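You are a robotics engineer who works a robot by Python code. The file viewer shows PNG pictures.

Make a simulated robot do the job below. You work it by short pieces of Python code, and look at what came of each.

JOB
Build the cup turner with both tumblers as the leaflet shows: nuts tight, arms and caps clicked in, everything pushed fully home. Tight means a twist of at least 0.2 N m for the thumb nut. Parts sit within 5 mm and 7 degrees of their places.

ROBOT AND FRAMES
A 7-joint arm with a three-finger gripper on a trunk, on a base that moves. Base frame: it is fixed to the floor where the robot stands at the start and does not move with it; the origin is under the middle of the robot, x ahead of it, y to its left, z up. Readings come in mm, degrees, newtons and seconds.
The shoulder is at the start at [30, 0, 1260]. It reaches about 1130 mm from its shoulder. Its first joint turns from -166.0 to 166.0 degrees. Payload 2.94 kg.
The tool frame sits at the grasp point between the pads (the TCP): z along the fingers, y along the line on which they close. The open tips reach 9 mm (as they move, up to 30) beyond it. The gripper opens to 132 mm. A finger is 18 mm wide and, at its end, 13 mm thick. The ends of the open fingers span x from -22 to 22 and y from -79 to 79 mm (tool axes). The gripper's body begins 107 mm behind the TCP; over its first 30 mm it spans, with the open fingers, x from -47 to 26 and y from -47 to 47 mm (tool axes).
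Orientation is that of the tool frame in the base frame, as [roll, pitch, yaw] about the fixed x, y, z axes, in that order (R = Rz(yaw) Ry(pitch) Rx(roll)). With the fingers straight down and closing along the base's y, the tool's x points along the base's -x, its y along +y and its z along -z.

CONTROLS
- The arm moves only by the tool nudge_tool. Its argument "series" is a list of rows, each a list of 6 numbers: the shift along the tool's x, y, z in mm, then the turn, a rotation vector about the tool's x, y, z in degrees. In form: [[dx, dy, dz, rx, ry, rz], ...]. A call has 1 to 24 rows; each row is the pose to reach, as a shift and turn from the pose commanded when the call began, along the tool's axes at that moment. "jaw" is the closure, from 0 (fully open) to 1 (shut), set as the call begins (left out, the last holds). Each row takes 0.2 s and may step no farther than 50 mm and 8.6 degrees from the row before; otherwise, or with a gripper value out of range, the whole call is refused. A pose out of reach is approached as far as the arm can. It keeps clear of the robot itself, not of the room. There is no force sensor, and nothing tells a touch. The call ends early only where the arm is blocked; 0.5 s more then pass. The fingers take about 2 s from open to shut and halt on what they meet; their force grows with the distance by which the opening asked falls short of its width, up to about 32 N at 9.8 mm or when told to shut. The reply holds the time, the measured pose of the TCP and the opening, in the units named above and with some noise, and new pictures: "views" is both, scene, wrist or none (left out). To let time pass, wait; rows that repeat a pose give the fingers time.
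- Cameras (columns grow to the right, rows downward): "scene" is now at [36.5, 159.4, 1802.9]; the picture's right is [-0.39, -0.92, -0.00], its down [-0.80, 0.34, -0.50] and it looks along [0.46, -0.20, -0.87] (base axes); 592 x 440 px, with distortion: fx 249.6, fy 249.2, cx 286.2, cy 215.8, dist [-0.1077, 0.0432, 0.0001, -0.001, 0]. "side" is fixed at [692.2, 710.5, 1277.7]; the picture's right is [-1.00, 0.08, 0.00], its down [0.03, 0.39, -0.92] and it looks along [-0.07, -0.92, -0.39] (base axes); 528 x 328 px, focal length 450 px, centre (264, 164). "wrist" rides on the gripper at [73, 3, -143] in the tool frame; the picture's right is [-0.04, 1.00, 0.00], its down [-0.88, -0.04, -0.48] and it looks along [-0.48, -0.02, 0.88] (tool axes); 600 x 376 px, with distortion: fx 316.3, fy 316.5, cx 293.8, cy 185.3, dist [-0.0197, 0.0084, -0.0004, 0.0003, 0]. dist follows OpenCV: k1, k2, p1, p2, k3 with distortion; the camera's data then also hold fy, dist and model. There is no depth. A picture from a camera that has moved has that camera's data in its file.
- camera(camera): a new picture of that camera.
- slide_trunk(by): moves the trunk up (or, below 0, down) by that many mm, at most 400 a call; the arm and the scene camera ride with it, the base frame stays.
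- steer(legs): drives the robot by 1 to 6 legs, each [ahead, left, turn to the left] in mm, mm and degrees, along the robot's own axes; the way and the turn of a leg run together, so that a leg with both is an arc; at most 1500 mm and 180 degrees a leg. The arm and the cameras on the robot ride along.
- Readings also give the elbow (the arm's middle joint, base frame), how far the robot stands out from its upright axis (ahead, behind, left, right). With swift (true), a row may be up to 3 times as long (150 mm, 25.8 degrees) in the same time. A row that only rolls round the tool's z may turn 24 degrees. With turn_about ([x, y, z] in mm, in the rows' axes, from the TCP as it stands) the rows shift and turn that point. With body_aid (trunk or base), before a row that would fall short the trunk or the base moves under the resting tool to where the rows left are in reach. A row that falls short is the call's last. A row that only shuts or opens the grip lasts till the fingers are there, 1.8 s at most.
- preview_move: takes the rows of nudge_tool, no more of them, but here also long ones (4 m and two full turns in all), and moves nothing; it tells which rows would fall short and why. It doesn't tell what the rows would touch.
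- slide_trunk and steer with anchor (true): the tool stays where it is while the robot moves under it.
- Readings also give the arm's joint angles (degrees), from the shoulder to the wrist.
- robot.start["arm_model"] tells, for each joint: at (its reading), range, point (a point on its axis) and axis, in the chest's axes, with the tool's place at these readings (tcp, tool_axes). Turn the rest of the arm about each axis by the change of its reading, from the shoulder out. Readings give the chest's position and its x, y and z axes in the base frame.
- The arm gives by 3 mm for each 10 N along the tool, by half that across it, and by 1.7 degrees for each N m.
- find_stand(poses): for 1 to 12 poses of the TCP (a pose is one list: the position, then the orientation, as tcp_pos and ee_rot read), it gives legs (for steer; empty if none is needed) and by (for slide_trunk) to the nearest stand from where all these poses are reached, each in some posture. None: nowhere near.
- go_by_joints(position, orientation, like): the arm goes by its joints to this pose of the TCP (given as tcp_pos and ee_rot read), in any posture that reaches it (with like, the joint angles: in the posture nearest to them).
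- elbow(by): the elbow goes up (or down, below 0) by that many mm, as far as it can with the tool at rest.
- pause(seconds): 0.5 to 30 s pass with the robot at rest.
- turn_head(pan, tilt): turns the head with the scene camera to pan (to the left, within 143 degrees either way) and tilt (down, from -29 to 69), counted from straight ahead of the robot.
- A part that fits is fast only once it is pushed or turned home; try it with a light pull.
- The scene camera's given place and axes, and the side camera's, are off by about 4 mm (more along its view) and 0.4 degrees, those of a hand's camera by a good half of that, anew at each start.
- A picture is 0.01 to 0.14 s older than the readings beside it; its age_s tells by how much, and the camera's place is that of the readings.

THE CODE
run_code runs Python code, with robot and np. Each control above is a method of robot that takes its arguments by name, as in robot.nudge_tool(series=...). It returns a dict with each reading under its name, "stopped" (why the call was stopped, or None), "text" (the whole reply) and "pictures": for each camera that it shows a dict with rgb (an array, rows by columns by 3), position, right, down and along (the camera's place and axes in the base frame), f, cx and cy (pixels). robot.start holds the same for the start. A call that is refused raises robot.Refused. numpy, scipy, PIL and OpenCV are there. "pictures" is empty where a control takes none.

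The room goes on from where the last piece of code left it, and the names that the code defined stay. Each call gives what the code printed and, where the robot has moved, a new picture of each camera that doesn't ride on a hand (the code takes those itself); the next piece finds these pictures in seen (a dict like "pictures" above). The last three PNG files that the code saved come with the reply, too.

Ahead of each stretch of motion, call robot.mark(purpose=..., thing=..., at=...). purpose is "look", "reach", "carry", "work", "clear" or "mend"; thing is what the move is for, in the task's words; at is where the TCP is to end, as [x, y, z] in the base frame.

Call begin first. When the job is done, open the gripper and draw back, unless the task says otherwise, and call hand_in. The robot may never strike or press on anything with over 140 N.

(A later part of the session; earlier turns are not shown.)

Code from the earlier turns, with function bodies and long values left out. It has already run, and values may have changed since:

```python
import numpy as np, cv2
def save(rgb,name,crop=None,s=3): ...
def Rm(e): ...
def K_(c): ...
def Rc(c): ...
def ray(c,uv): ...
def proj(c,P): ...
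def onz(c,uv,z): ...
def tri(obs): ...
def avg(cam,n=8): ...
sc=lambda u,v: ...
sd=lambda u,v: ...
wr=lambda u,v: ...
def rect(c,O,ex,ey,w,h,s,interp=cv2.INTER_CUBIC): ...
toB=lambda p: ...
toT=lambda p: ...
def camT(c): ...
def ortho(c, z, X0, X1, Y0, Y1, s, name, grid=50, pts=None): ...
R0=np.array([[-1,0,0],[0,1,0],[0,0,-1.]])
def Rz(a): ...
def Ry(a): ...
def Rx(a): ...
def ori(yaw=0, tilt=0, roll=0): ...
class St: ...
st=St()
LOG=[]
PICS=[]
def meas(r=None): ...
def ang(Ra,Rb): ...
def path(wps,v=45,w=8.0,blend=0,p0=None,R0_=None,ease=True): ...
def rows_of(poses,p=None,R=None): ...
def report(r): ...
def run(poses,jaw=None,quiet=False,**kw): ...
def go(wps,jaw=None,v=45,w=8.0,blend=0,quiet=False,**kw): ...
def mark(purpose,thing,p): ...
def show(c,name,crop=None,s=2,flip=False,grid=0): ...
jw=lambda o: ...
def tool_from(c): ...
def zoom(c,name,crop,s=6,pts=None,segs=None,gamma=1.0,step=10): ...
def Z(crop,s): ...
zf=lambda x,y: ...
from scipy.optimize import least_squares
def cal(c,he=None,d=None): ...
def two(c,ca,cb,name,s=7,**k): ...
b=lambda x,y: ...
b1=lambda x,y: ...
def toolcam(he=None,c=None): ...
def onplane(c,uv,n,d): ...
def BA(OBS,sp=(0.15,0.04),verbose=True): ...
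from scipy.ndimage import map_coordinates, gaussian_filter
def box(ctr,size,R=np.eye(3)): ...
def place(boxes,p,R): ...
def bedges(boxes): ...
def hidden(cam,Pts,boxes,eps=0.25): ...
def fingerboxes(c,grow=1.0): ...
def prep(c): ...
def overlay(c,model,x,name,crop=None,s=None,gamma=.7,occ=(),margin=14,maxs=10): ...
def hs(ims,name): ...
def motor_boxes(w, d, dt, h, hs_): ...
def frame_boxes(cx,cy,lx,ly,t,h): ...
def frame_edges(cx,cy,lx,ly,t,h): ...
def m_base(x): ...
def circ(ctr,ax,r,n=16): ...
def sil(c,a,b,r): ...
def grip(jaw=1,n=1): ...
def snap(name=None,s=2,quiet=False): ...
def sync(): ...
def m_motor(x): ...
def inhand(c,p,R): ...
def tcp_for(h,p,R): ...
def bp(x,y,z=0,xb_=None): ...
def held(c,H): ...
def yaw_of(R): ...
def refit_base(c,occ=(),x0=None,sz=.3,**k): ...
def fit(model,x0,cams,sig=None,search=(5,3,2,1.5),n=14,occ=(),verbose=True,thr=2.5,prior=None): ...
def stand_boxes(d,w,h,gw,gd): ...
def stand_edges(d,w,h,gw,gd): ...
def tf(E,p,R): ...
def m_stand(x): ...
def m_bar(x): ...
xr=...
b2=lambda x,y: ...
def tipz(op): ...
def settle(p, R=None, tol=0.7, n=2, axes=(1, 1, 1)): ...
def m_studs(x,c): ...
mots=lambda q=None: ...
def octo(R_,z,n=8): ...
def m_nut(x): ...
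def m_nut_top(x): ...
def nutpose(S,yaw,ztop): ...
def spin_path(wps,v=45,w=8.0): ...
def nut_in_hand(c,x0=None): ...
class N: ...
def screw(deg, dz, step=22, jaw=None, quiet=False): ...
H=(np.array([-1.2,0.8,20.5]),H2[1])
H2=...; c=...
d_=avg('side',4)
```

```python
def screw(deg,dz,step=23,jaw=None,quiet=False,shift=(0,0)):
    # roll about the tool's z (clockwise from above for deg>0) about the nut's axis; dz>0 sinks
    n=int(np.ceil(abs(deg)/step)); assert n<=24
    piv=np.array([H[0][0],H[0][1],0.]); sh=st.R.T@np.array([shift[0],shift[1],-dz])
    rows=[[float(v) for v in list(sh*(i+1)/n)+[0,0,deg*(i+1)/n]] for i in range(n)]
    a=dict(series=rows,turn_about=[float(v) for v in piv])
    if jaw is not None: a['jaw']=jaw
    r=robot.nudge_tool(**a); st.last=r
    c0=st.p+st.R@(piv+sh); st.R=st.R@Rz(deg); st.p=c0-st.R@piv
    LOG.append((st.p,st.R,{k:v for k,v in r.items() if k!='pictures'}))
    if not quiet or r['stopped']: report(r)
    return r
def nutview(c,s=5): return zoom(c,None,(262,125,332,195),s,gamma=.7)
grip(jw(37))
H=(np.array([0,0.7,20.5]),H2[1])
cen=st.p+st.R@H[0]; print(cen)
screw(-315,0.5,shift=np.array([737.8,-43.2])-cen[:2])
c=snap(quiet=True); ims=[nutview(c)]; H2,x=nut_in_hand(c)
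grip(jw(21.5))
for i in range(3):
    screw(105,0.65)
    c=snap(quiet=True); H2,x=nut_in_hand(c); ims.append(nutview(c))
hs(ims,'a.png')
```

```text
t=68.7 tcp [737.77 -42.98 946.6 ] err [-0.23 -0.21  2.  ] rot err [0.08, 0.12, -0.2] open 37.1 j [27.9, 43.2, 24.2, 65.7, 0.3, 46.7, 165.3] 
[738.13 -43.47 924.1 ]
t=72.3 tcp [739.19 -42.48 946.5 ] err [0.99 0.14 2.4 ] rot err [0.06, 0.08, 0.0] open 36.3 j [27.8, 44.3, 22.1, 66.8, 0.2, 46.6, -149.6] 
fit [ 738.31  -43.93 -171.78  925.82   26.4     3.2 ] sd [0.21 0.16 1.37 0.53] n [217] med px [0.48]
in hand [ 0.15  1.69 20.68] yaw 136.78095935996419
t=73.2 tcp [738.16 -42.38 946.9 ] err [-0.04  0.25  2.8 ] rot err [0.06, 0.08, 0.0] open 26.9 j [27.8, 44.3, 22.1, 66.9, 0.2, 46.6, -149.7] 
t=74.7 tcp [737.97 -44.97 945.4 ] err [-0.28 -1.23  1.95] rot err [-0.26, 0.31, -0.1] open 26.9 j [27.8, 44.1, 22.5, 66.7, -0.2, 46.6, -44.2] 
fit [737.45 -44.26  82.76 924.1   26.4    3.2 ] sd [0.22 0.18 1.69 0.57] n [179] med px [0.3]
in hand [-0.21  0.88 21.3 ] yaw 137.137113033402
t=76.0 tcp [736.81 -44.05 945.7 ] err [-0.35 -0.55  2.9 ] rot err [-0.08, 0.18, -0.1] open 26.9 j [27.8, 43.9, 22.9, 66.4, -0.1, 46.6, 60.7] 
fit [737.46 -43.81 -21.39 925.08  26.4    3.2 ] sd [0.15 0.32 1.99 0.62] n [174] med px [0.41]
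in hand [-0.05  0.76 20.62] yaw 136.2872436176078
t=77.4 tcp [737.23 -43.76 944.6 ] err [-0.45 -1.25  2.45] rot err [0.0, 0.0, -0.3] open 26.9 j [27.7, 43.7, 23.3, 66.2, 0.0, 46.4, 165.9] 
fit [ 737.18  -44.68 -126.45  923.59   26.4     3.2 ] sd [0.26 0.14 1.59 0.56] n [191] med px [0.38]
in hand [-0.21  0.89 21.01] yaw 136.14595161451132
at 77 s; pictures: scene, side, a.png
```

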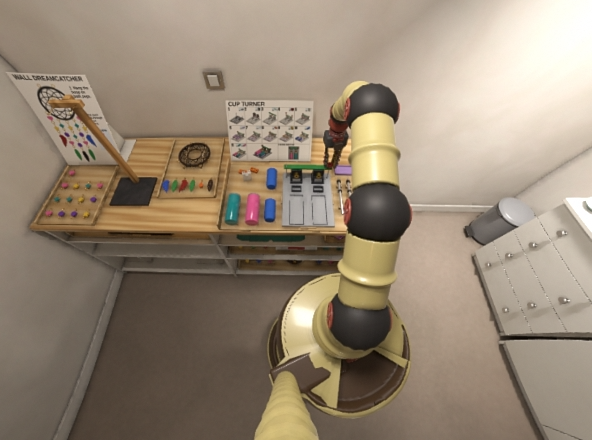

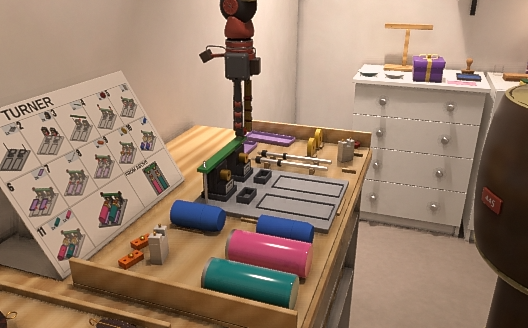

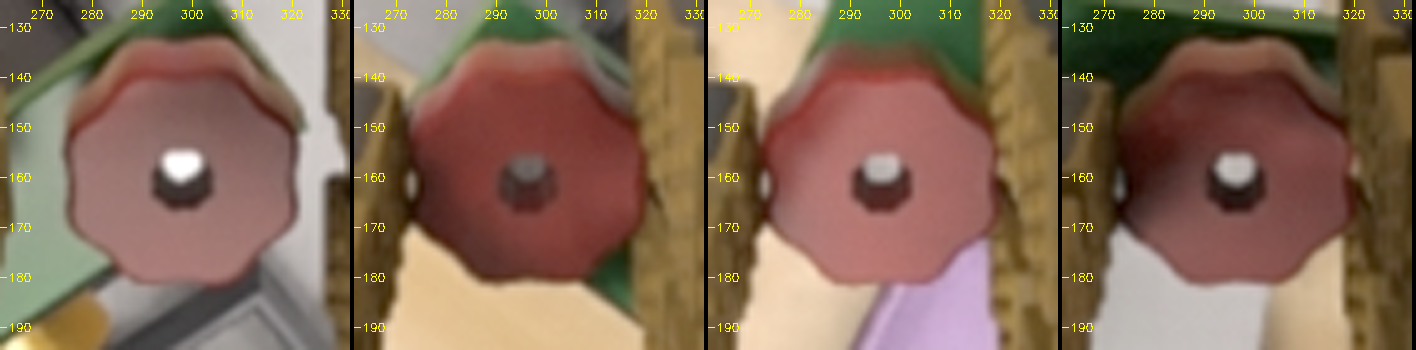

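```python
print(len(PICS))
hs([zoom(PICS[i],None,(284,148,308,172),24,gamma=.8,step=2) for i in (24,28)],'a.png')
for i in (24,28):
    c=cal(PICS[i])
    x=fit(m_bar,np.r_[739.9,57,-1,897.5,xr[4:9],0,0],[c],sig=[1,1,1,3,0,0,0,0,0,0,0],search=(3,2,1.5),occ=[box(held(c,H)[0]-[0,0,4],[28,28,9])])
```

```text
29
fit [739.44  56.62  -1.08 899.25 222.94  24.36   6.43  99.45   3.75   0.     0.  ] sd [0.52 0.58 0.14 1.45] n [37] med px [0.32]
fit [739.31  57.31  -1.08 898.96 222.94  24.36   6.43  99.45   3.75   0.     0.  ] sd [0.51 0.61 0.14 1.43] n [37] med px [0.3]
at 77 s; pictures: a.png
```

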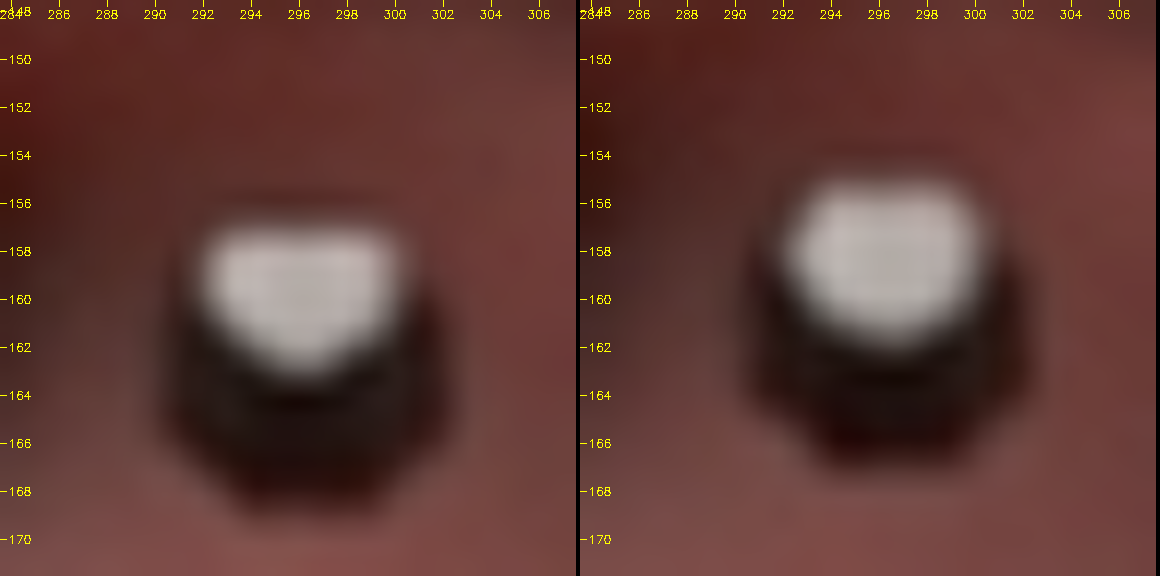

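```python
def nut_state(c):
    # lobe angle in the hand, from the outline of the nut's top seen in the tool frame
    best=None
    for y0 in (0,15,30):
        pn,Rn=held(c,H)
        x=fit(m_nut_top,[pn[0],pn[1],yaw_of(Rn)+y0,pn[2],26.4,3.2],[c],sig=[3,3,20,0.7,0,0],search=(2,1.5),verbose=False)
        E,_=m_nut_top(x); Pp=np.concatenate([np.linspace(a,b,9)[1:-1] for a,b in E[:8]])
        ctr=np.array([x[0],x[1],x[3]]); G=prep(c)
        sm=lambda k:np.stack([map_coordinates(g_,proj(c,ctr+(Pp-ctr)*k).T[::-1],order=1) for g_ in G],-1)
        sc_=np.minimum(np.linalg.norm(sm(1.04)-sm(0.92),axis=1),40).mean()
        if best is None or sc_>best[0]: best=(sc_,x)
    x=best[1]; h=inhand(c,[x[0],x[1],x[3]],Rz(x[2]))
    return (yaw_of(h[1])+22.5)%45-22.5,h[0],x
def stroke(subs=(105,105,105),sq=21.5,ims=None,dz0=0):
    grip(jw(36))
    screw(-315,dz0,quiet=True)
    grip(jw(sq))
    for dg in subs:
        r=screw(dg,1.1*dg/360,quiet=True)
        c=snap(quiet=True); a_,h,x=nut_state(c)
        print('  turned',dg,'lobe %.1f'%a_,'open',r['opening'],'tcp',meas()[0],'err',meas()[0]-st.p,'hand',h,'top %.1f'%x[3])
        if ims is not None: ims.append(nutview(c,3))
        if abs(a_-1.4)>4 or r['opening']>27.4 or r['stopped']: return True
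    return False
H=(np.array([0,0.7,20.5]),H2[1])
print([round(nut_state(cal(PICS[i]))[0],1) for i in range(22,29)])
ims=[]
for k in range(2):
    t=stroke(subs=(157.5,157.5),ims=ims)
    if t: break
hs(ims,'a.png')
```

```text
[np.float64(-3.3), np.float64(8.2), np.float64(7.4), np.float64(1.4), np.float64(0.3), np.float64(3.5), np.float64(1.2)]
t=78.5 tcp [736.3  -42.09 943.1 ] err [-1.38  0.42  0.95] rot err [-0.1, -0.02, -0.0] open 36.0 j [27.7, 43.7, 23.5, 66.4, 0.0, 46.2, 165.6] 
t=82.5 tcp [738.11 -43.27 943.5 ] err [-0.09 -0.65  1.35] rot err [0.14, 0.02, -0.0] open 26.7 j [27.8, 43.6, 24.0, 65.6, 0.2, 46.4, -149.7] 
  turned 157.5 lobe 8.9 open 26.7 tcp [737.05 -43.84 942.  ] err [-0.6   0.04  0.33] hand [-0.63  0.47 20.14] top 921.9
at 85 s; pictures: scene, side, a.png
```

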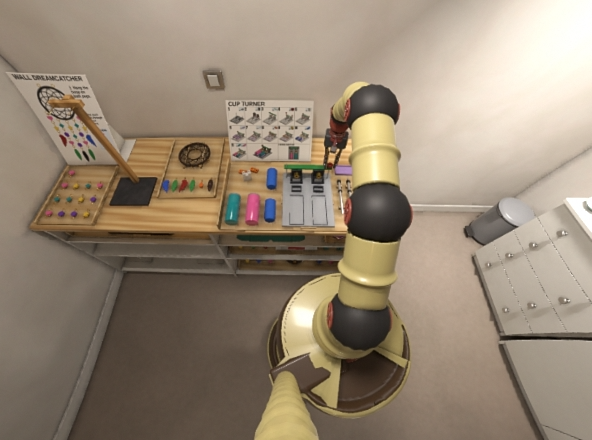

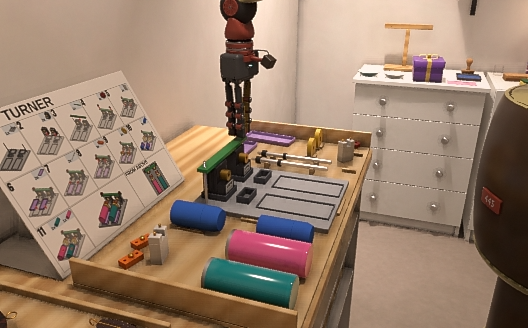

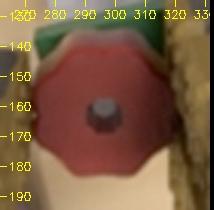

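```python
def lobe(c,ztop=20.5):
    tc=toolcam(c=c); im=np.asarray(c['rgb'],float)
    red=(im[...,0]-1.0*im[...,1])/(im.sum(2)+30)-0.9*(im[...,1]-im[...,2])/(im.sum(2)+30)
    th=np.radians(np.arange(-72,72.1,2)); rr=np.arange(9,18,0.1); cx,cy=-0.5,0.7
    Pp=np.stack([cx-np.cos(th)[:,None]*rr,cy+np.sin(th)[:,None]*rr,np.full((len(th),len(rr)),ztop)],-1)
    uv=proj(tc,Pp.reshape(-1,3)); v=map_coordinates(red,uv.T[::-1],order=1).reshape(len(th),len(rr))
    g_=np.stack([map_coordinates(im[...,k],uv.T[::-1],order=3).reshape(len(th),len(rr)) for k in range(3)],-1)
    gr=np.linalg.norm(g_[:,4:]-g_[:,:-4],axis=2); r2=rr[2:-2]
    dv=np.clip(gaussian_filter(v[:,:-4]-v[:,4:],(0,4)),0,None)
    r=r2[np.argmax(gr*dv,1)]
    A=np.stack([np.ones_like(th),np.cos(th),np.sin(th),np.cos(8*th),np.sin(8*th)],1)
    s=least_squares(lambda q:A@q-r,np.linalg.lstsq(A,r,rcond=None)[0],loss='cauchy',f_scale=0.2).x
    return np.degrees(np.arctan2(-s[4],-s[3]))/8,np.hypot(s[3],s[4])
print([np.round(lobe(PICS[i]),2).tolist() for i in range(19,len(PICS))])
```

```text
[[-1.59, 0.55], [1.08, 0.63], [-2.16, 0.66], [-0.93, 0.59], [-1.02, 0.54], [-1.13, 0.55], [1.91, 0.59], [-2.12, 0.54], [-2.06, 0.54], [-1.08, 0.56], [-1.73, 0.65]]
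at 85 s; pictures: none, as the robot has not moved
```

```python
def turn_subs(subs,ims=None):
    for dg in subs:
        r=screw(dg,1.1*dg/360,quiet=True)
        c=snap(quiet=True); a_,amp=lobe(c)
        print('  turned',dg,'lobe %.1f (%.2f)'%(a_,amp),'open',r['opening'],'tcp',meas()[0],'err',meas()[0]-st.p,'j7',r['joint angles'][6])
        if ims is not None: ims.append(nutview(c,4))
        if abs(a_+1.3)>3.5 or r['opening']>27.4 or r['stopped']: return True
    return False
def stroke(subs=(105,105,105),sq=21.5,ims=None,dz0=0):
    run([(st.p.copy(),st.R.copy())],jaw=jw(36),quiet=True)
    screw(-315,dz0,quiet=True)
    run([(st.p.copy(),st.R.copy())],jaw=jw(sq),quiet=True)
    return turn_subs(subs,ims)
ims=[]
t=turn_subs([157.5],ims)
if not t: t=stroke(ims=ims)
print(t); hs(ims,'a.png')
```

```text
turned 157.5 lobe -2.0 (0.56) open 26.7 tcp [737.99 -41.47 941.4 ] err [0.31 1.04 0.21] j7 165.6
  turned 105 lobe -2.2 (0.60) open 27.0 tcp [738.55 -43.52 940.4 ] err [ 0.3   0.22 -0.47] j7 -44.5
  turned 105 lobe -1.9 (0.62) open 27.0 tcp [736.94 -44.1  941.2 ] err [-0.22 -0.61  0.65] j7 60.4
  turned 105 lobe -2.1 (0.62) open 27.0 tcp [737.18 -43.13 940.  ] err [-0.5  -0.62 -0.22] j7 165.6
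False
at 97 s; pictures: scene, side, a.png
```

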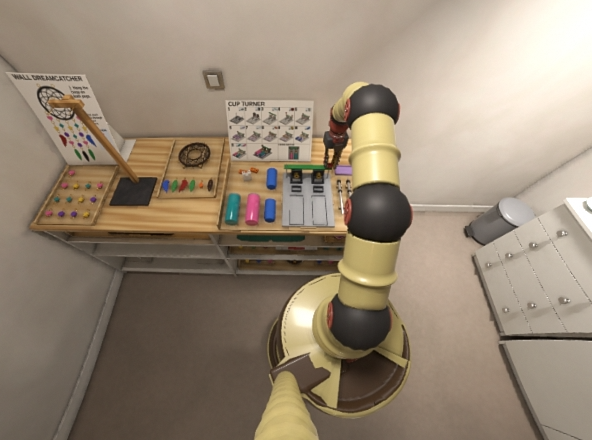

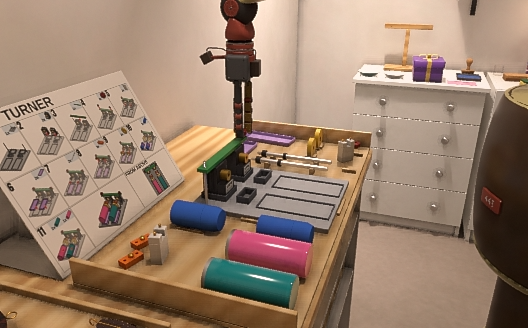

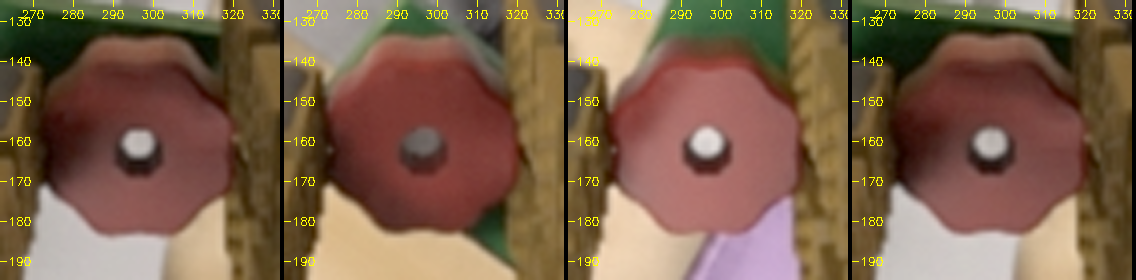

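```python
ims=[]
t=stroke(subs=(80,80,80,75),ims=ims,dz0=0.8)
print(t); hs(ims,'a.png')
```

```text
turned 80 lobe -2.4 (0.59) open 27.1 tcp [738.31 -44.49 940.  ] err [-0.12 -1.    0.82] j7 -69.7
  turned 80 lobe -2.1 (0.66) open 27.1 tcp [736.34 -44.47 937.8 ] err [-1.28 -0.59 -1.14] j7 10.4
  turned 80 lobe -3.5 (0.58) open 27.1 tcp [735.32 -44.37 938.6 ] err [-1.79 -1.23 -0.09] j7 90.8
  turned 75 lobe -2.2 (0.56) open 27.1 tcp [737.2  -42.68 938.4 ] err [-0.47 -0.17 -0.06] j7 165.6
False
at 107 s; pictures: scene, side, a.png
```

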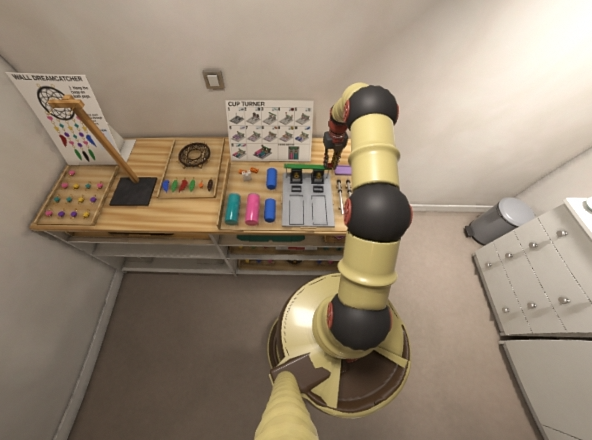

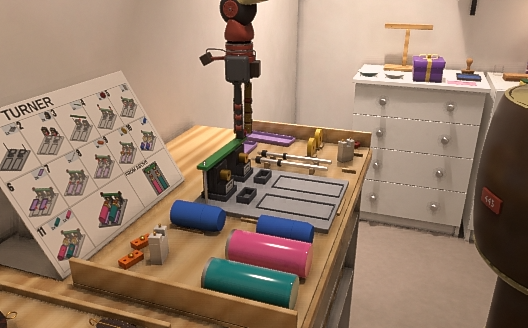

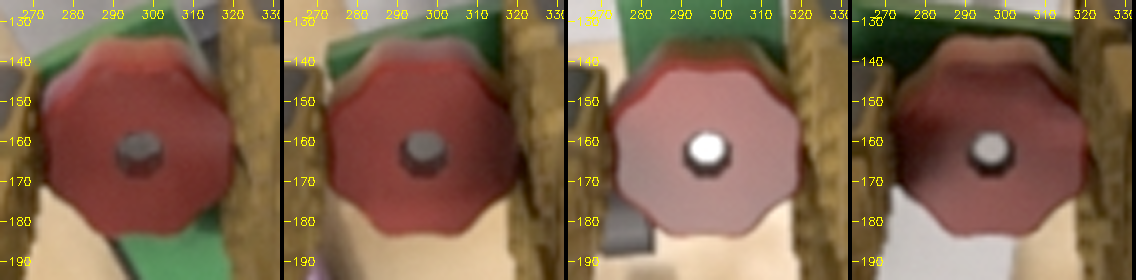

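```python
ims=[]
t=stroke(subs=(80,80,80,75),ims=ims,dz0=0)
print(t); hs(ims,'a.png')
```

```text
turned 80 lobe -2.6 (0.61) open 26.6 tcp [737.97 -43.44 939.7 ] err [-0.47  0.05  1.48] j7 -69.5
  turned 80 lobe -2.2 (0.62) open 26.6 tcp [738.77 -44.3  937.6 ] err [ 1.15 -0.42 -0.37] j7 10.8
  turned 80 lobe -4.1 (0.58) open 26.6 tcp [736.76 -43.42 938.  ] err [-0.34 -0.28  0.27] j7 90.3
  turned 75 lobe -2.1 (0.60) open 26.6 tcp [737.91 -41.29 937.1 ] err [ 0.23  1.22 -0.4 ] j7 165.2
False
at 117 s; pictures: scene, side, a.png
```

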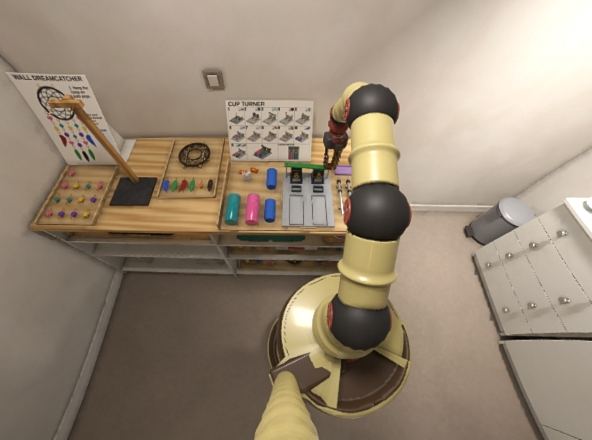

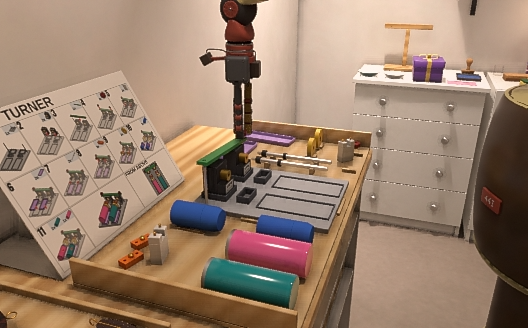

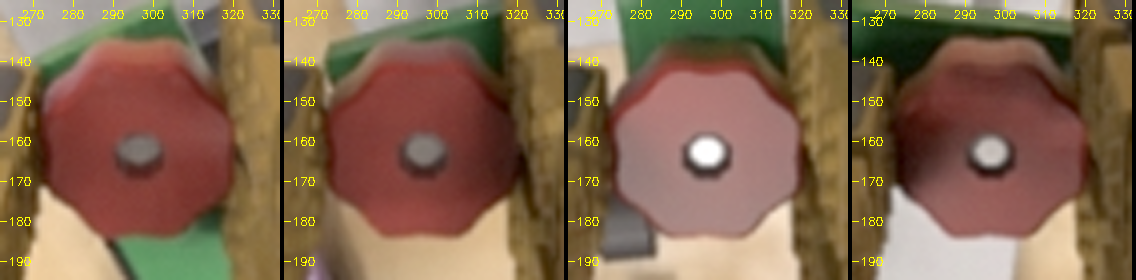

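```python
d2=avg('side',4)
hs([zoom(d_,None,(190,125,255,190),11,gamma=.6),zoom(d2,None,(190,125,255,190),11,gamma=.6)],'a.png')
for i in (len(PICS)-10,len(PICS)-6,len(PICS)-2):
    c=cal(PICS[i]); print(i,yaw_of(c['tR']@R0.T))
hs([zoom(PICS[i],None,(150,100,450,350),2,gamma=.7,step=50) for i in (len(PICS)-6,len(PICS)-2)],'b.png')
hs([zoom(PICS[i],None,(0,60,300,200),2,gamma=.7,step=50) for i in (24,len(PICS)-5,len(PICS)-1)],'c.png')
```

```text
32 -65.10000000000001
36 -95.2
40 -94.90000000000002
at 117 s; pictures: a.png, b.png, c.png
```

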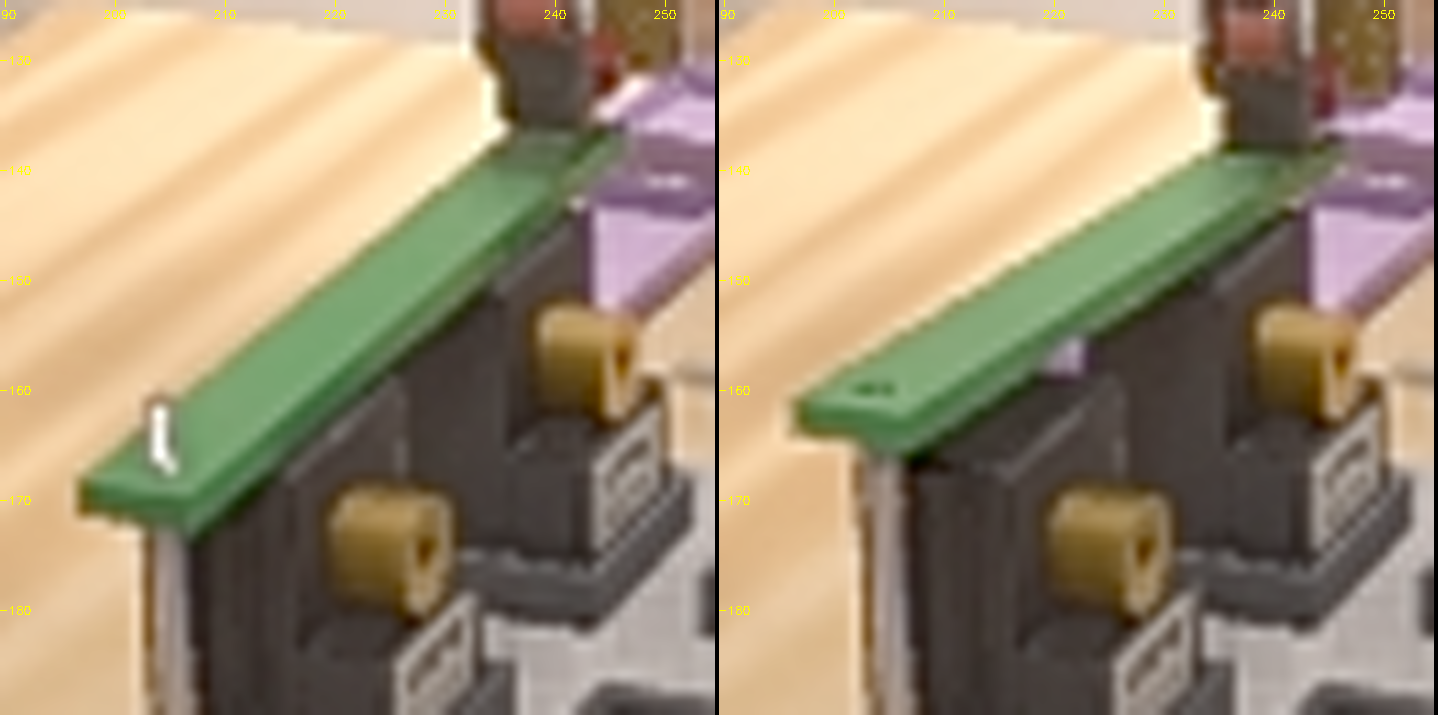

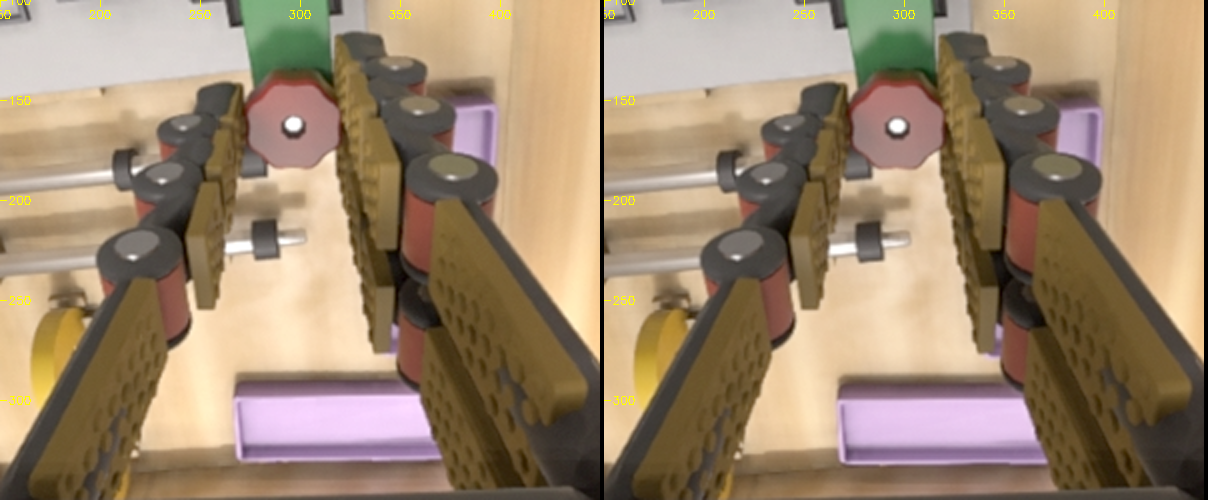

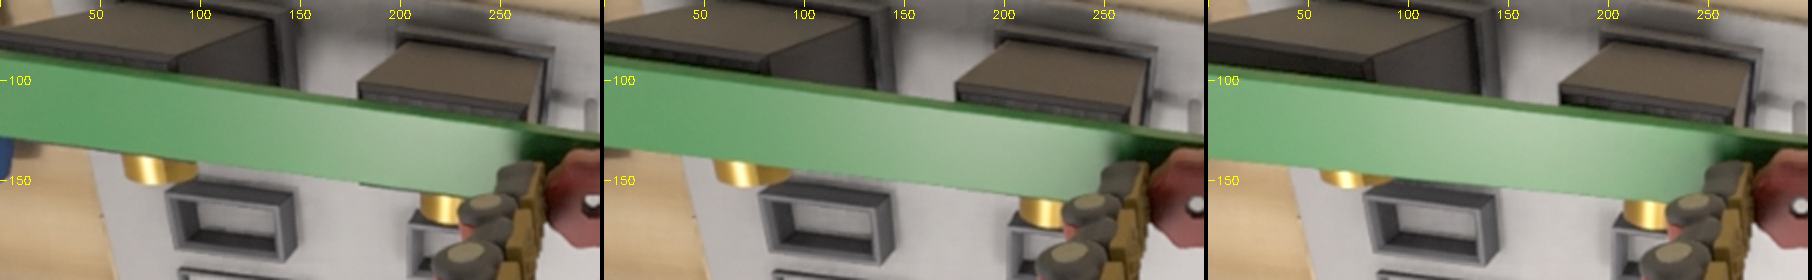

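```python
mark('mend','thumb nut',[738,-43,939])
def bar_end(d):
    im=np.asarray(d['rgb'],float)[150:180,198:201]
    gm=np.clip(im[...,1]-np.maximum(im[...,0],im[...,2]),0,None).mean(1)
    return (gm*np.arange(150,180)).sum()/gm.sum()
print('flat',bar_end(d_),'now',bar_end(d2))
screw(-165,-0.6); d3=avg('side',3); print(bar_end(d3))
screw(-165,-0.6); d4=avg('side',3); print(bar_end(d4))
hs([zoom(k,None,(190,125,255,190),8,gamma=.6) for k in (d_,d3,d4)],'a.png')
```

```text
flat 168.48033472803348 now 161.4815745393635
t=119.5 tcp [738.38 -44.14 937.7 ] err [ 0.64 -0.24 -0.4 ] rot err [0.01, 0.1, 0.0] open 26.6 j [27.9, 44.2, 23.3, 66.3, 0.0, 46.0, 0.4] 
163.83256351039256
t=121.8 tcp [738.52 -43.21 938.7 ] err [ 0.48 -0.66 -0.  ] rot err [0.16, 0.15, 0.2] open 26.6 j [27.8, 44.1, 23.6, 65.9, 0.1, 46.3, -164.8] 
164.81438515081206
at 122 s; pictures: scene, side, a.png
```

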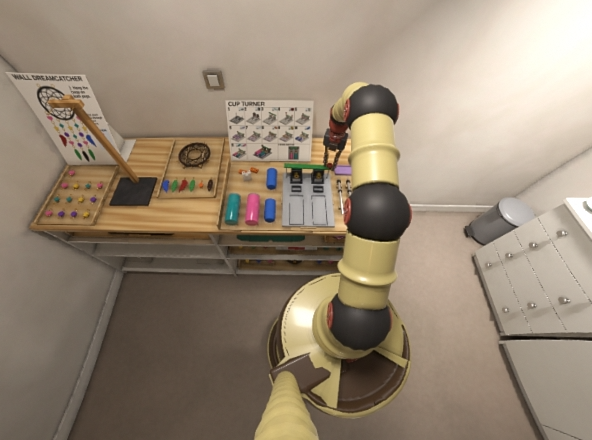

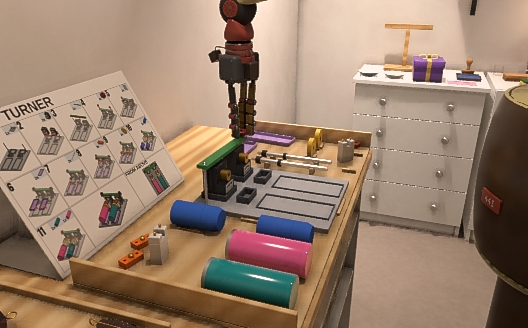

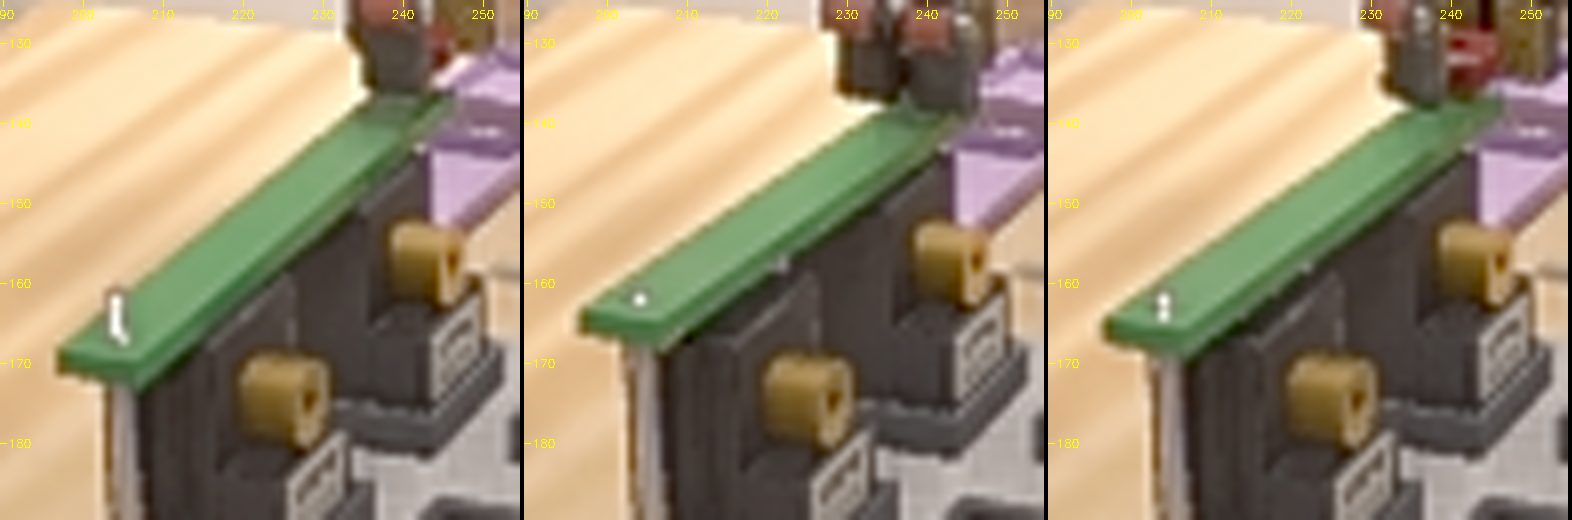

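```python
run([(st.p.copy(),st.R.copy())],jaw=jw(36),quiet=True)
screw(315,0,quiet=True)
run([(st.p.copy(),st.R.copy())],jaw=jw(21.5),quiet=True)
ds=[]
for dg in (200,115):
    screw(-dg,-1.2*dg/360); ds.append(avg('side',3)); print(bar_end(ds[-1]))
    if bar_end(ds[-1])>168.2: break
hs([zoom(k,None,(190,125,255,190),8,gamma=.6) for k in [d_]+ds],'a.png')
```

```text
t=130.0 tcp [739.37 -43.93 941.  ] err [ 1.08 -0.23  1.63] rot err [0.0, -0.28, 0.2] open 26.6 j [27.9, 43.6, 24.0, 66.1, 0.2, 45.7, -49.9] 
164.83470105509966
t=131.6 tcp [737.22 -41.7  940.9 ] err [-0.82  0.84  1.15] rot err [0.16, 0.15, 0.2] open 26.6 j [27.9, 44.6, 22.2, 66.9, 0.3, 46.1, -165.0] 
164.84862932061978
at 132 s; pictures: scene, side, a.png
```

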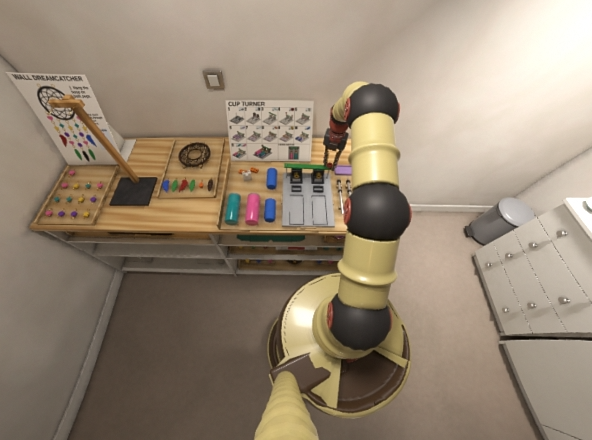

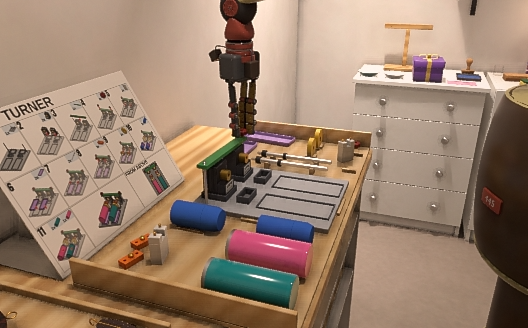

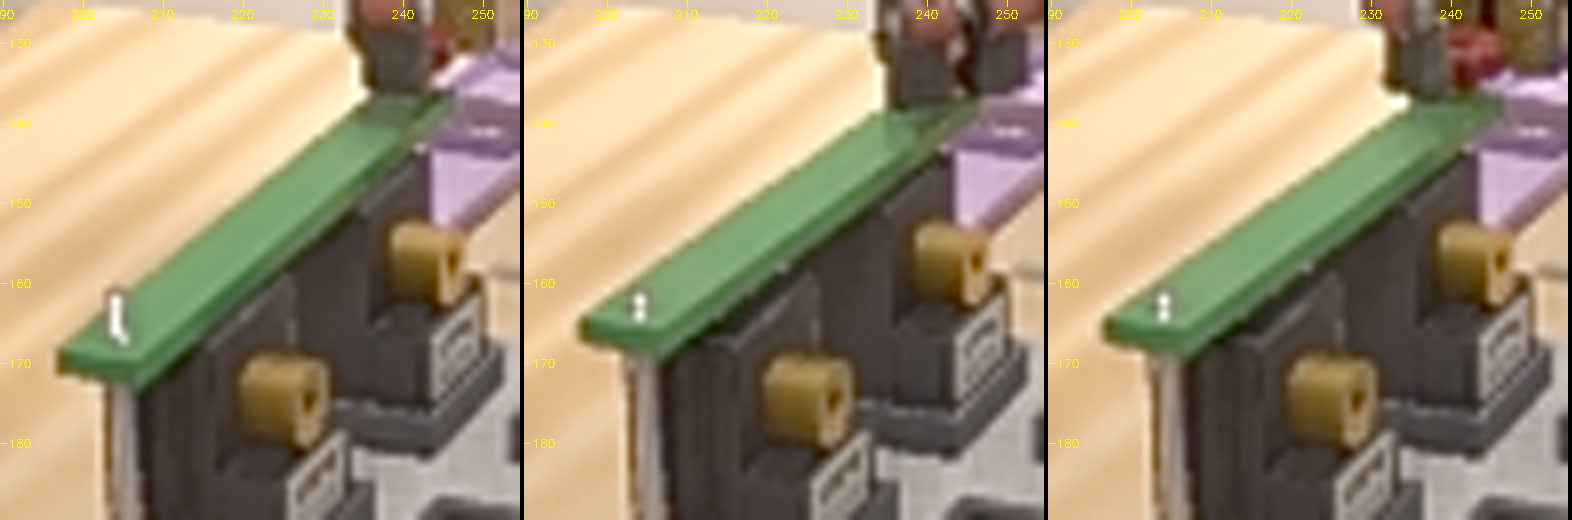

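```python
run([(st.p.copy(),st.R.copy())],jaw=jw(39),quiet=True)
mark('mend','clamp bar',[740.5,88,932])
go([(st.p+[0,0,30],None)],quiet=True,v=30)
H=(np.array([0,0,20.5]),H[1])
screw(251,0,shift=np.array([740.5,88])-st.p[:2],step=8,quiet=True) if False else None
go([([739,20,972],ori(40)),([740.5,88,968],ori(-91)),([740.5,88,950],None,20)],w=8.4)
c=snap('c.png')
zoom(c,'a.png',(255,0,330,60),14,gamma=.7)
```

```text
t=140.6 tcp [741.01  87.54 949.4 ] err [ 0.51 -0.46 -0.6 ] rot err [-0.19, 0.3, -0.0] open 39.0 j [17.2, 44.1, 22.6, 65.6, -0.1, 47.6, 97.1] 
pic 42 cam-reading [-1.84 -0.9  -0.59]
at 141 s; pictures: scene, side, c.png, a.png
```

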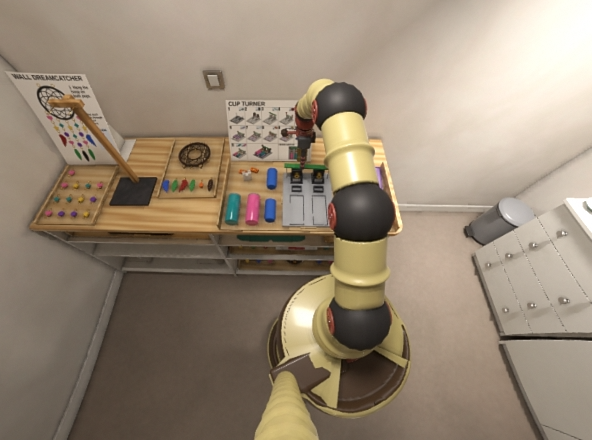

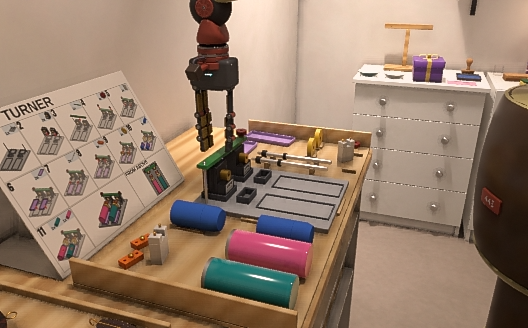

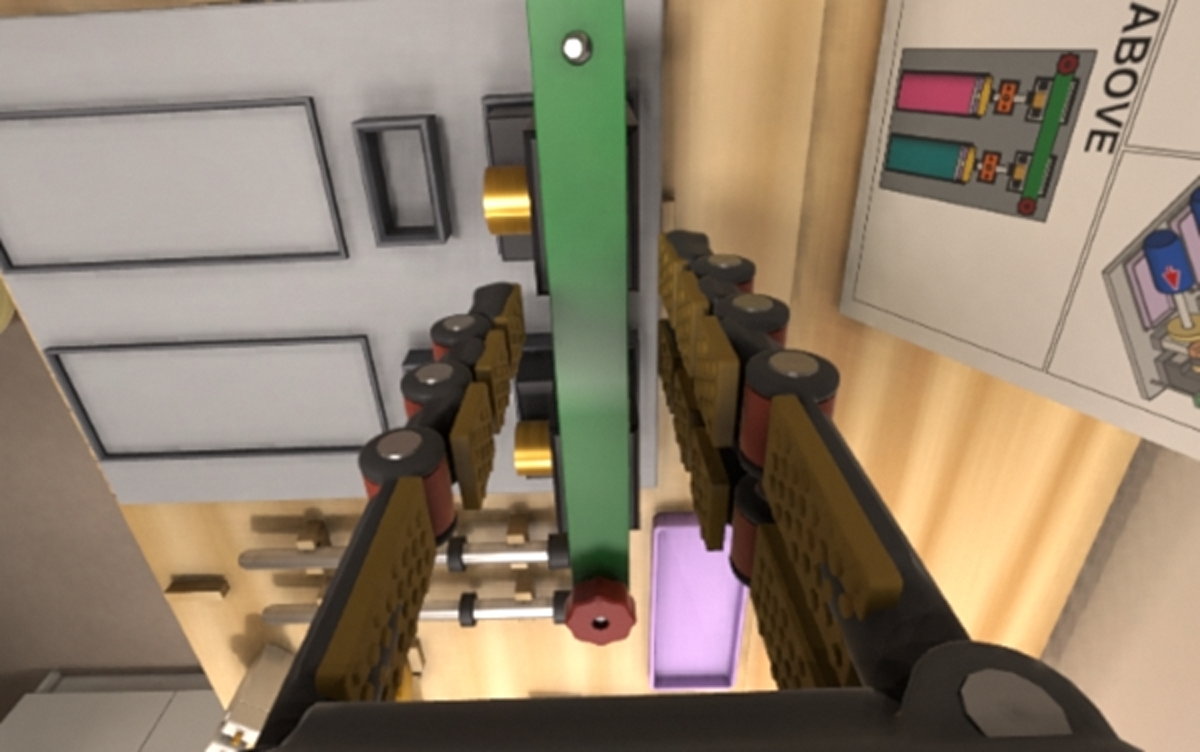

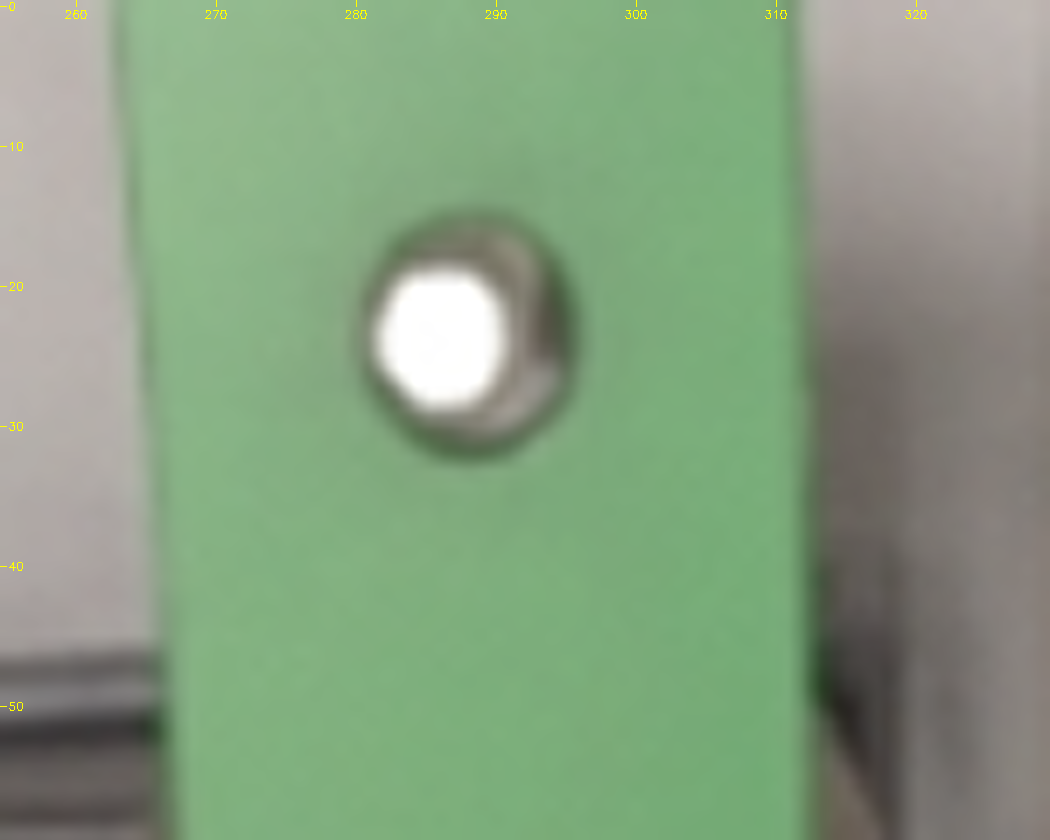

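```python
x=fit(m_bar,np.r_[740.3,57,-1.2,900.8,xr[4:9],2,0],[c],sig=[2,2,1,3,0,0,0,0,0,2,0],search=(3,2,1.5),occ=[box([738,-43,914],[30,30,14])])
zz=Z((255,0),14)
print('stud',onz(c,zz(440,338),917.5),'hole',onz(c,zz(470,337),910.8))
sync()
bx=x[0]-np.tan(np.radians(x[2]))*(88-x[1]); print('bar centre at Y=88',bx)
g=np.array([bx-0.6,88,932.0])
go([(g,ori(-91))],v=10)
settle(g,tol=0.8,n=1)
grip(jw(21))
print(bar_end(avg('side',3)))
c=snap(); zoom(c,'a.png',(255,0,330,60),14,gamma=.7)
```

```text
fit [739.62  56.99  -1.29 898.02 222.94  24.36   6.43  99.45   3.75   1.94   0.  ] sd [0.12 0.28 0.09 1.48 1.26] n [135] med px [0.22]
stud [740.66 155.77 917.5 ] hole [741.59 155.56 910.8 ]
bar centre at Y=88 740.323177506906
t=141.5 tcp [740.19  88.93 933.  ] err [0.47 0.93 1.  ] rot err [-0.2, -0.2, 0.1] open 39.0 j [17.2, 44.9, 23.3, 65.6, -0.2, 45.7, 97.1] 
t=142.1 tcp [739.61  88.25 932.9 ] err [0.35 1.18 1.9 ] rot err [-0.1, -0.2, 0.1] open 39.0 j [17.3, 45.0, 23.3, 65.5, -0.2, 45.6, 97.0] 
t=142.8 tcp [739.45  88.61 932.5 ] err [0.2  1.55 1.5 ] rot err [0.3, -0.2, 0.2] open 23.8 j [17.5, 45.1, 23.3, 65.5, 0.5, 45.6, 96.3] 
165.31949685534593
pic 43 cam-reading [-0.55 -0.51 -1.35]
at 143 s; pictures: scene, side, a.png
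```

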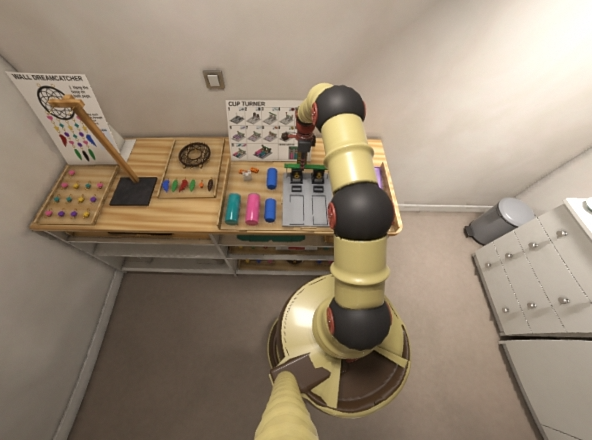

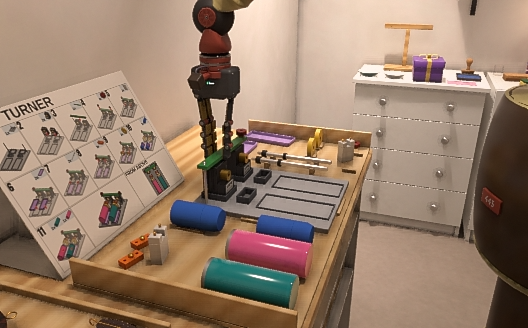

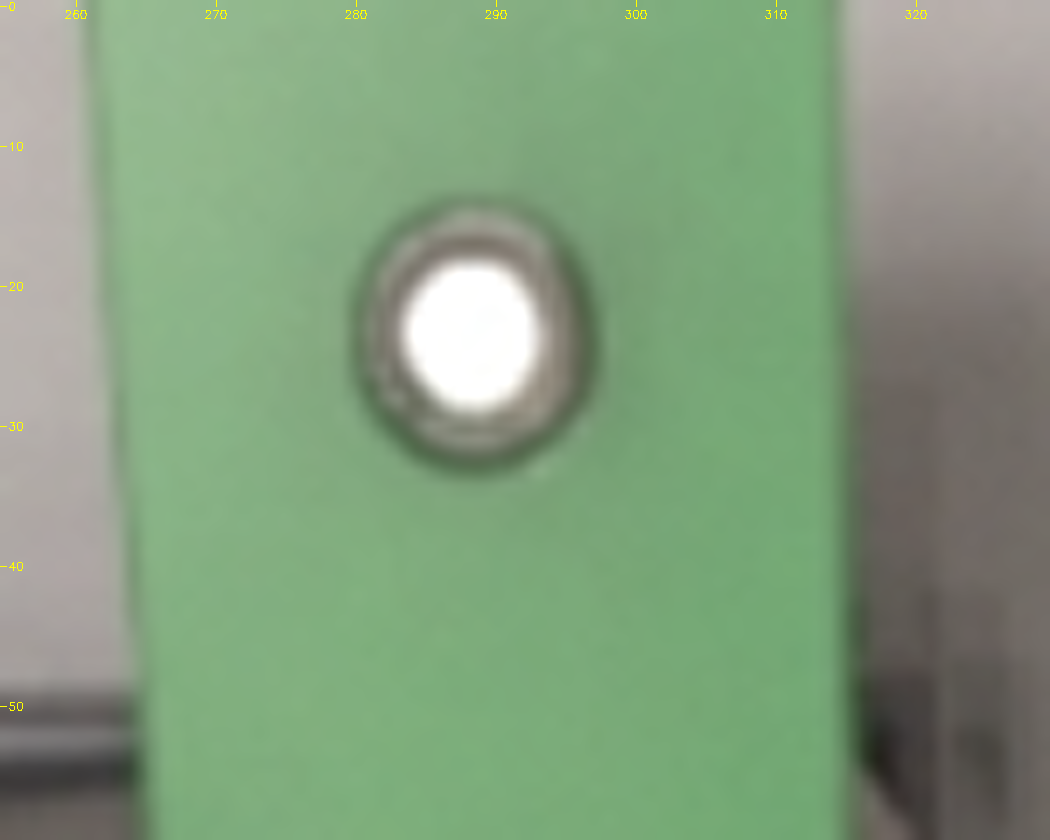

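```python
go([(st.p+[0,0,-3.5],Rx(-1.4)@st.R)],v=2)
print(bar_end(avg('side',3)))
run([(st.p+[0,0,1],st.R)],jaw=jw(40))
d5=avg('side',3); print(bar_end(d5))
hs([zoom(k,None,(190,125,255,190),8,gamma=.6) for k in [d_,d5]],'a.png')
cs=[cal(PICS[0])]
xB=fit(m_nut_top,[492,-314,0,822.4,26.4,3.2],cs,sig=[9,9,20,0,0,0],search=(3,2,1.5))
hs([overlay(cs[0],m_nut_top,xB,None,margin=25)],'b.png')
```

```text
t=143.5 tcp [739.09  88.46 928.5 ] err [-0.17  1.39  1.  ] rot err [0.29, -0.58, 0.21] open 23.8 j [16.9, 45.0, 23.6, 65.8, -1.6, 44.8, 98.3] 
167.89766606822263
t=144.5 tcp [738.23  87.65 929.9 ] err [-1.02  0.58  1.4 ] rot err [0.29, -0.48, 0.01] open 39.5 j [16.9, 44.9, 23.6, 65.8, -1.5, 45.0, 98.5] 
168.6804979253112
fit [ 491.97 -314.13   13.86  822.4    26.4     3.2 ] sd [0.24 0.29 3.25] n [223] med px [0.42]
at 145 s; pictures: scene, side, a.png, b.png
```

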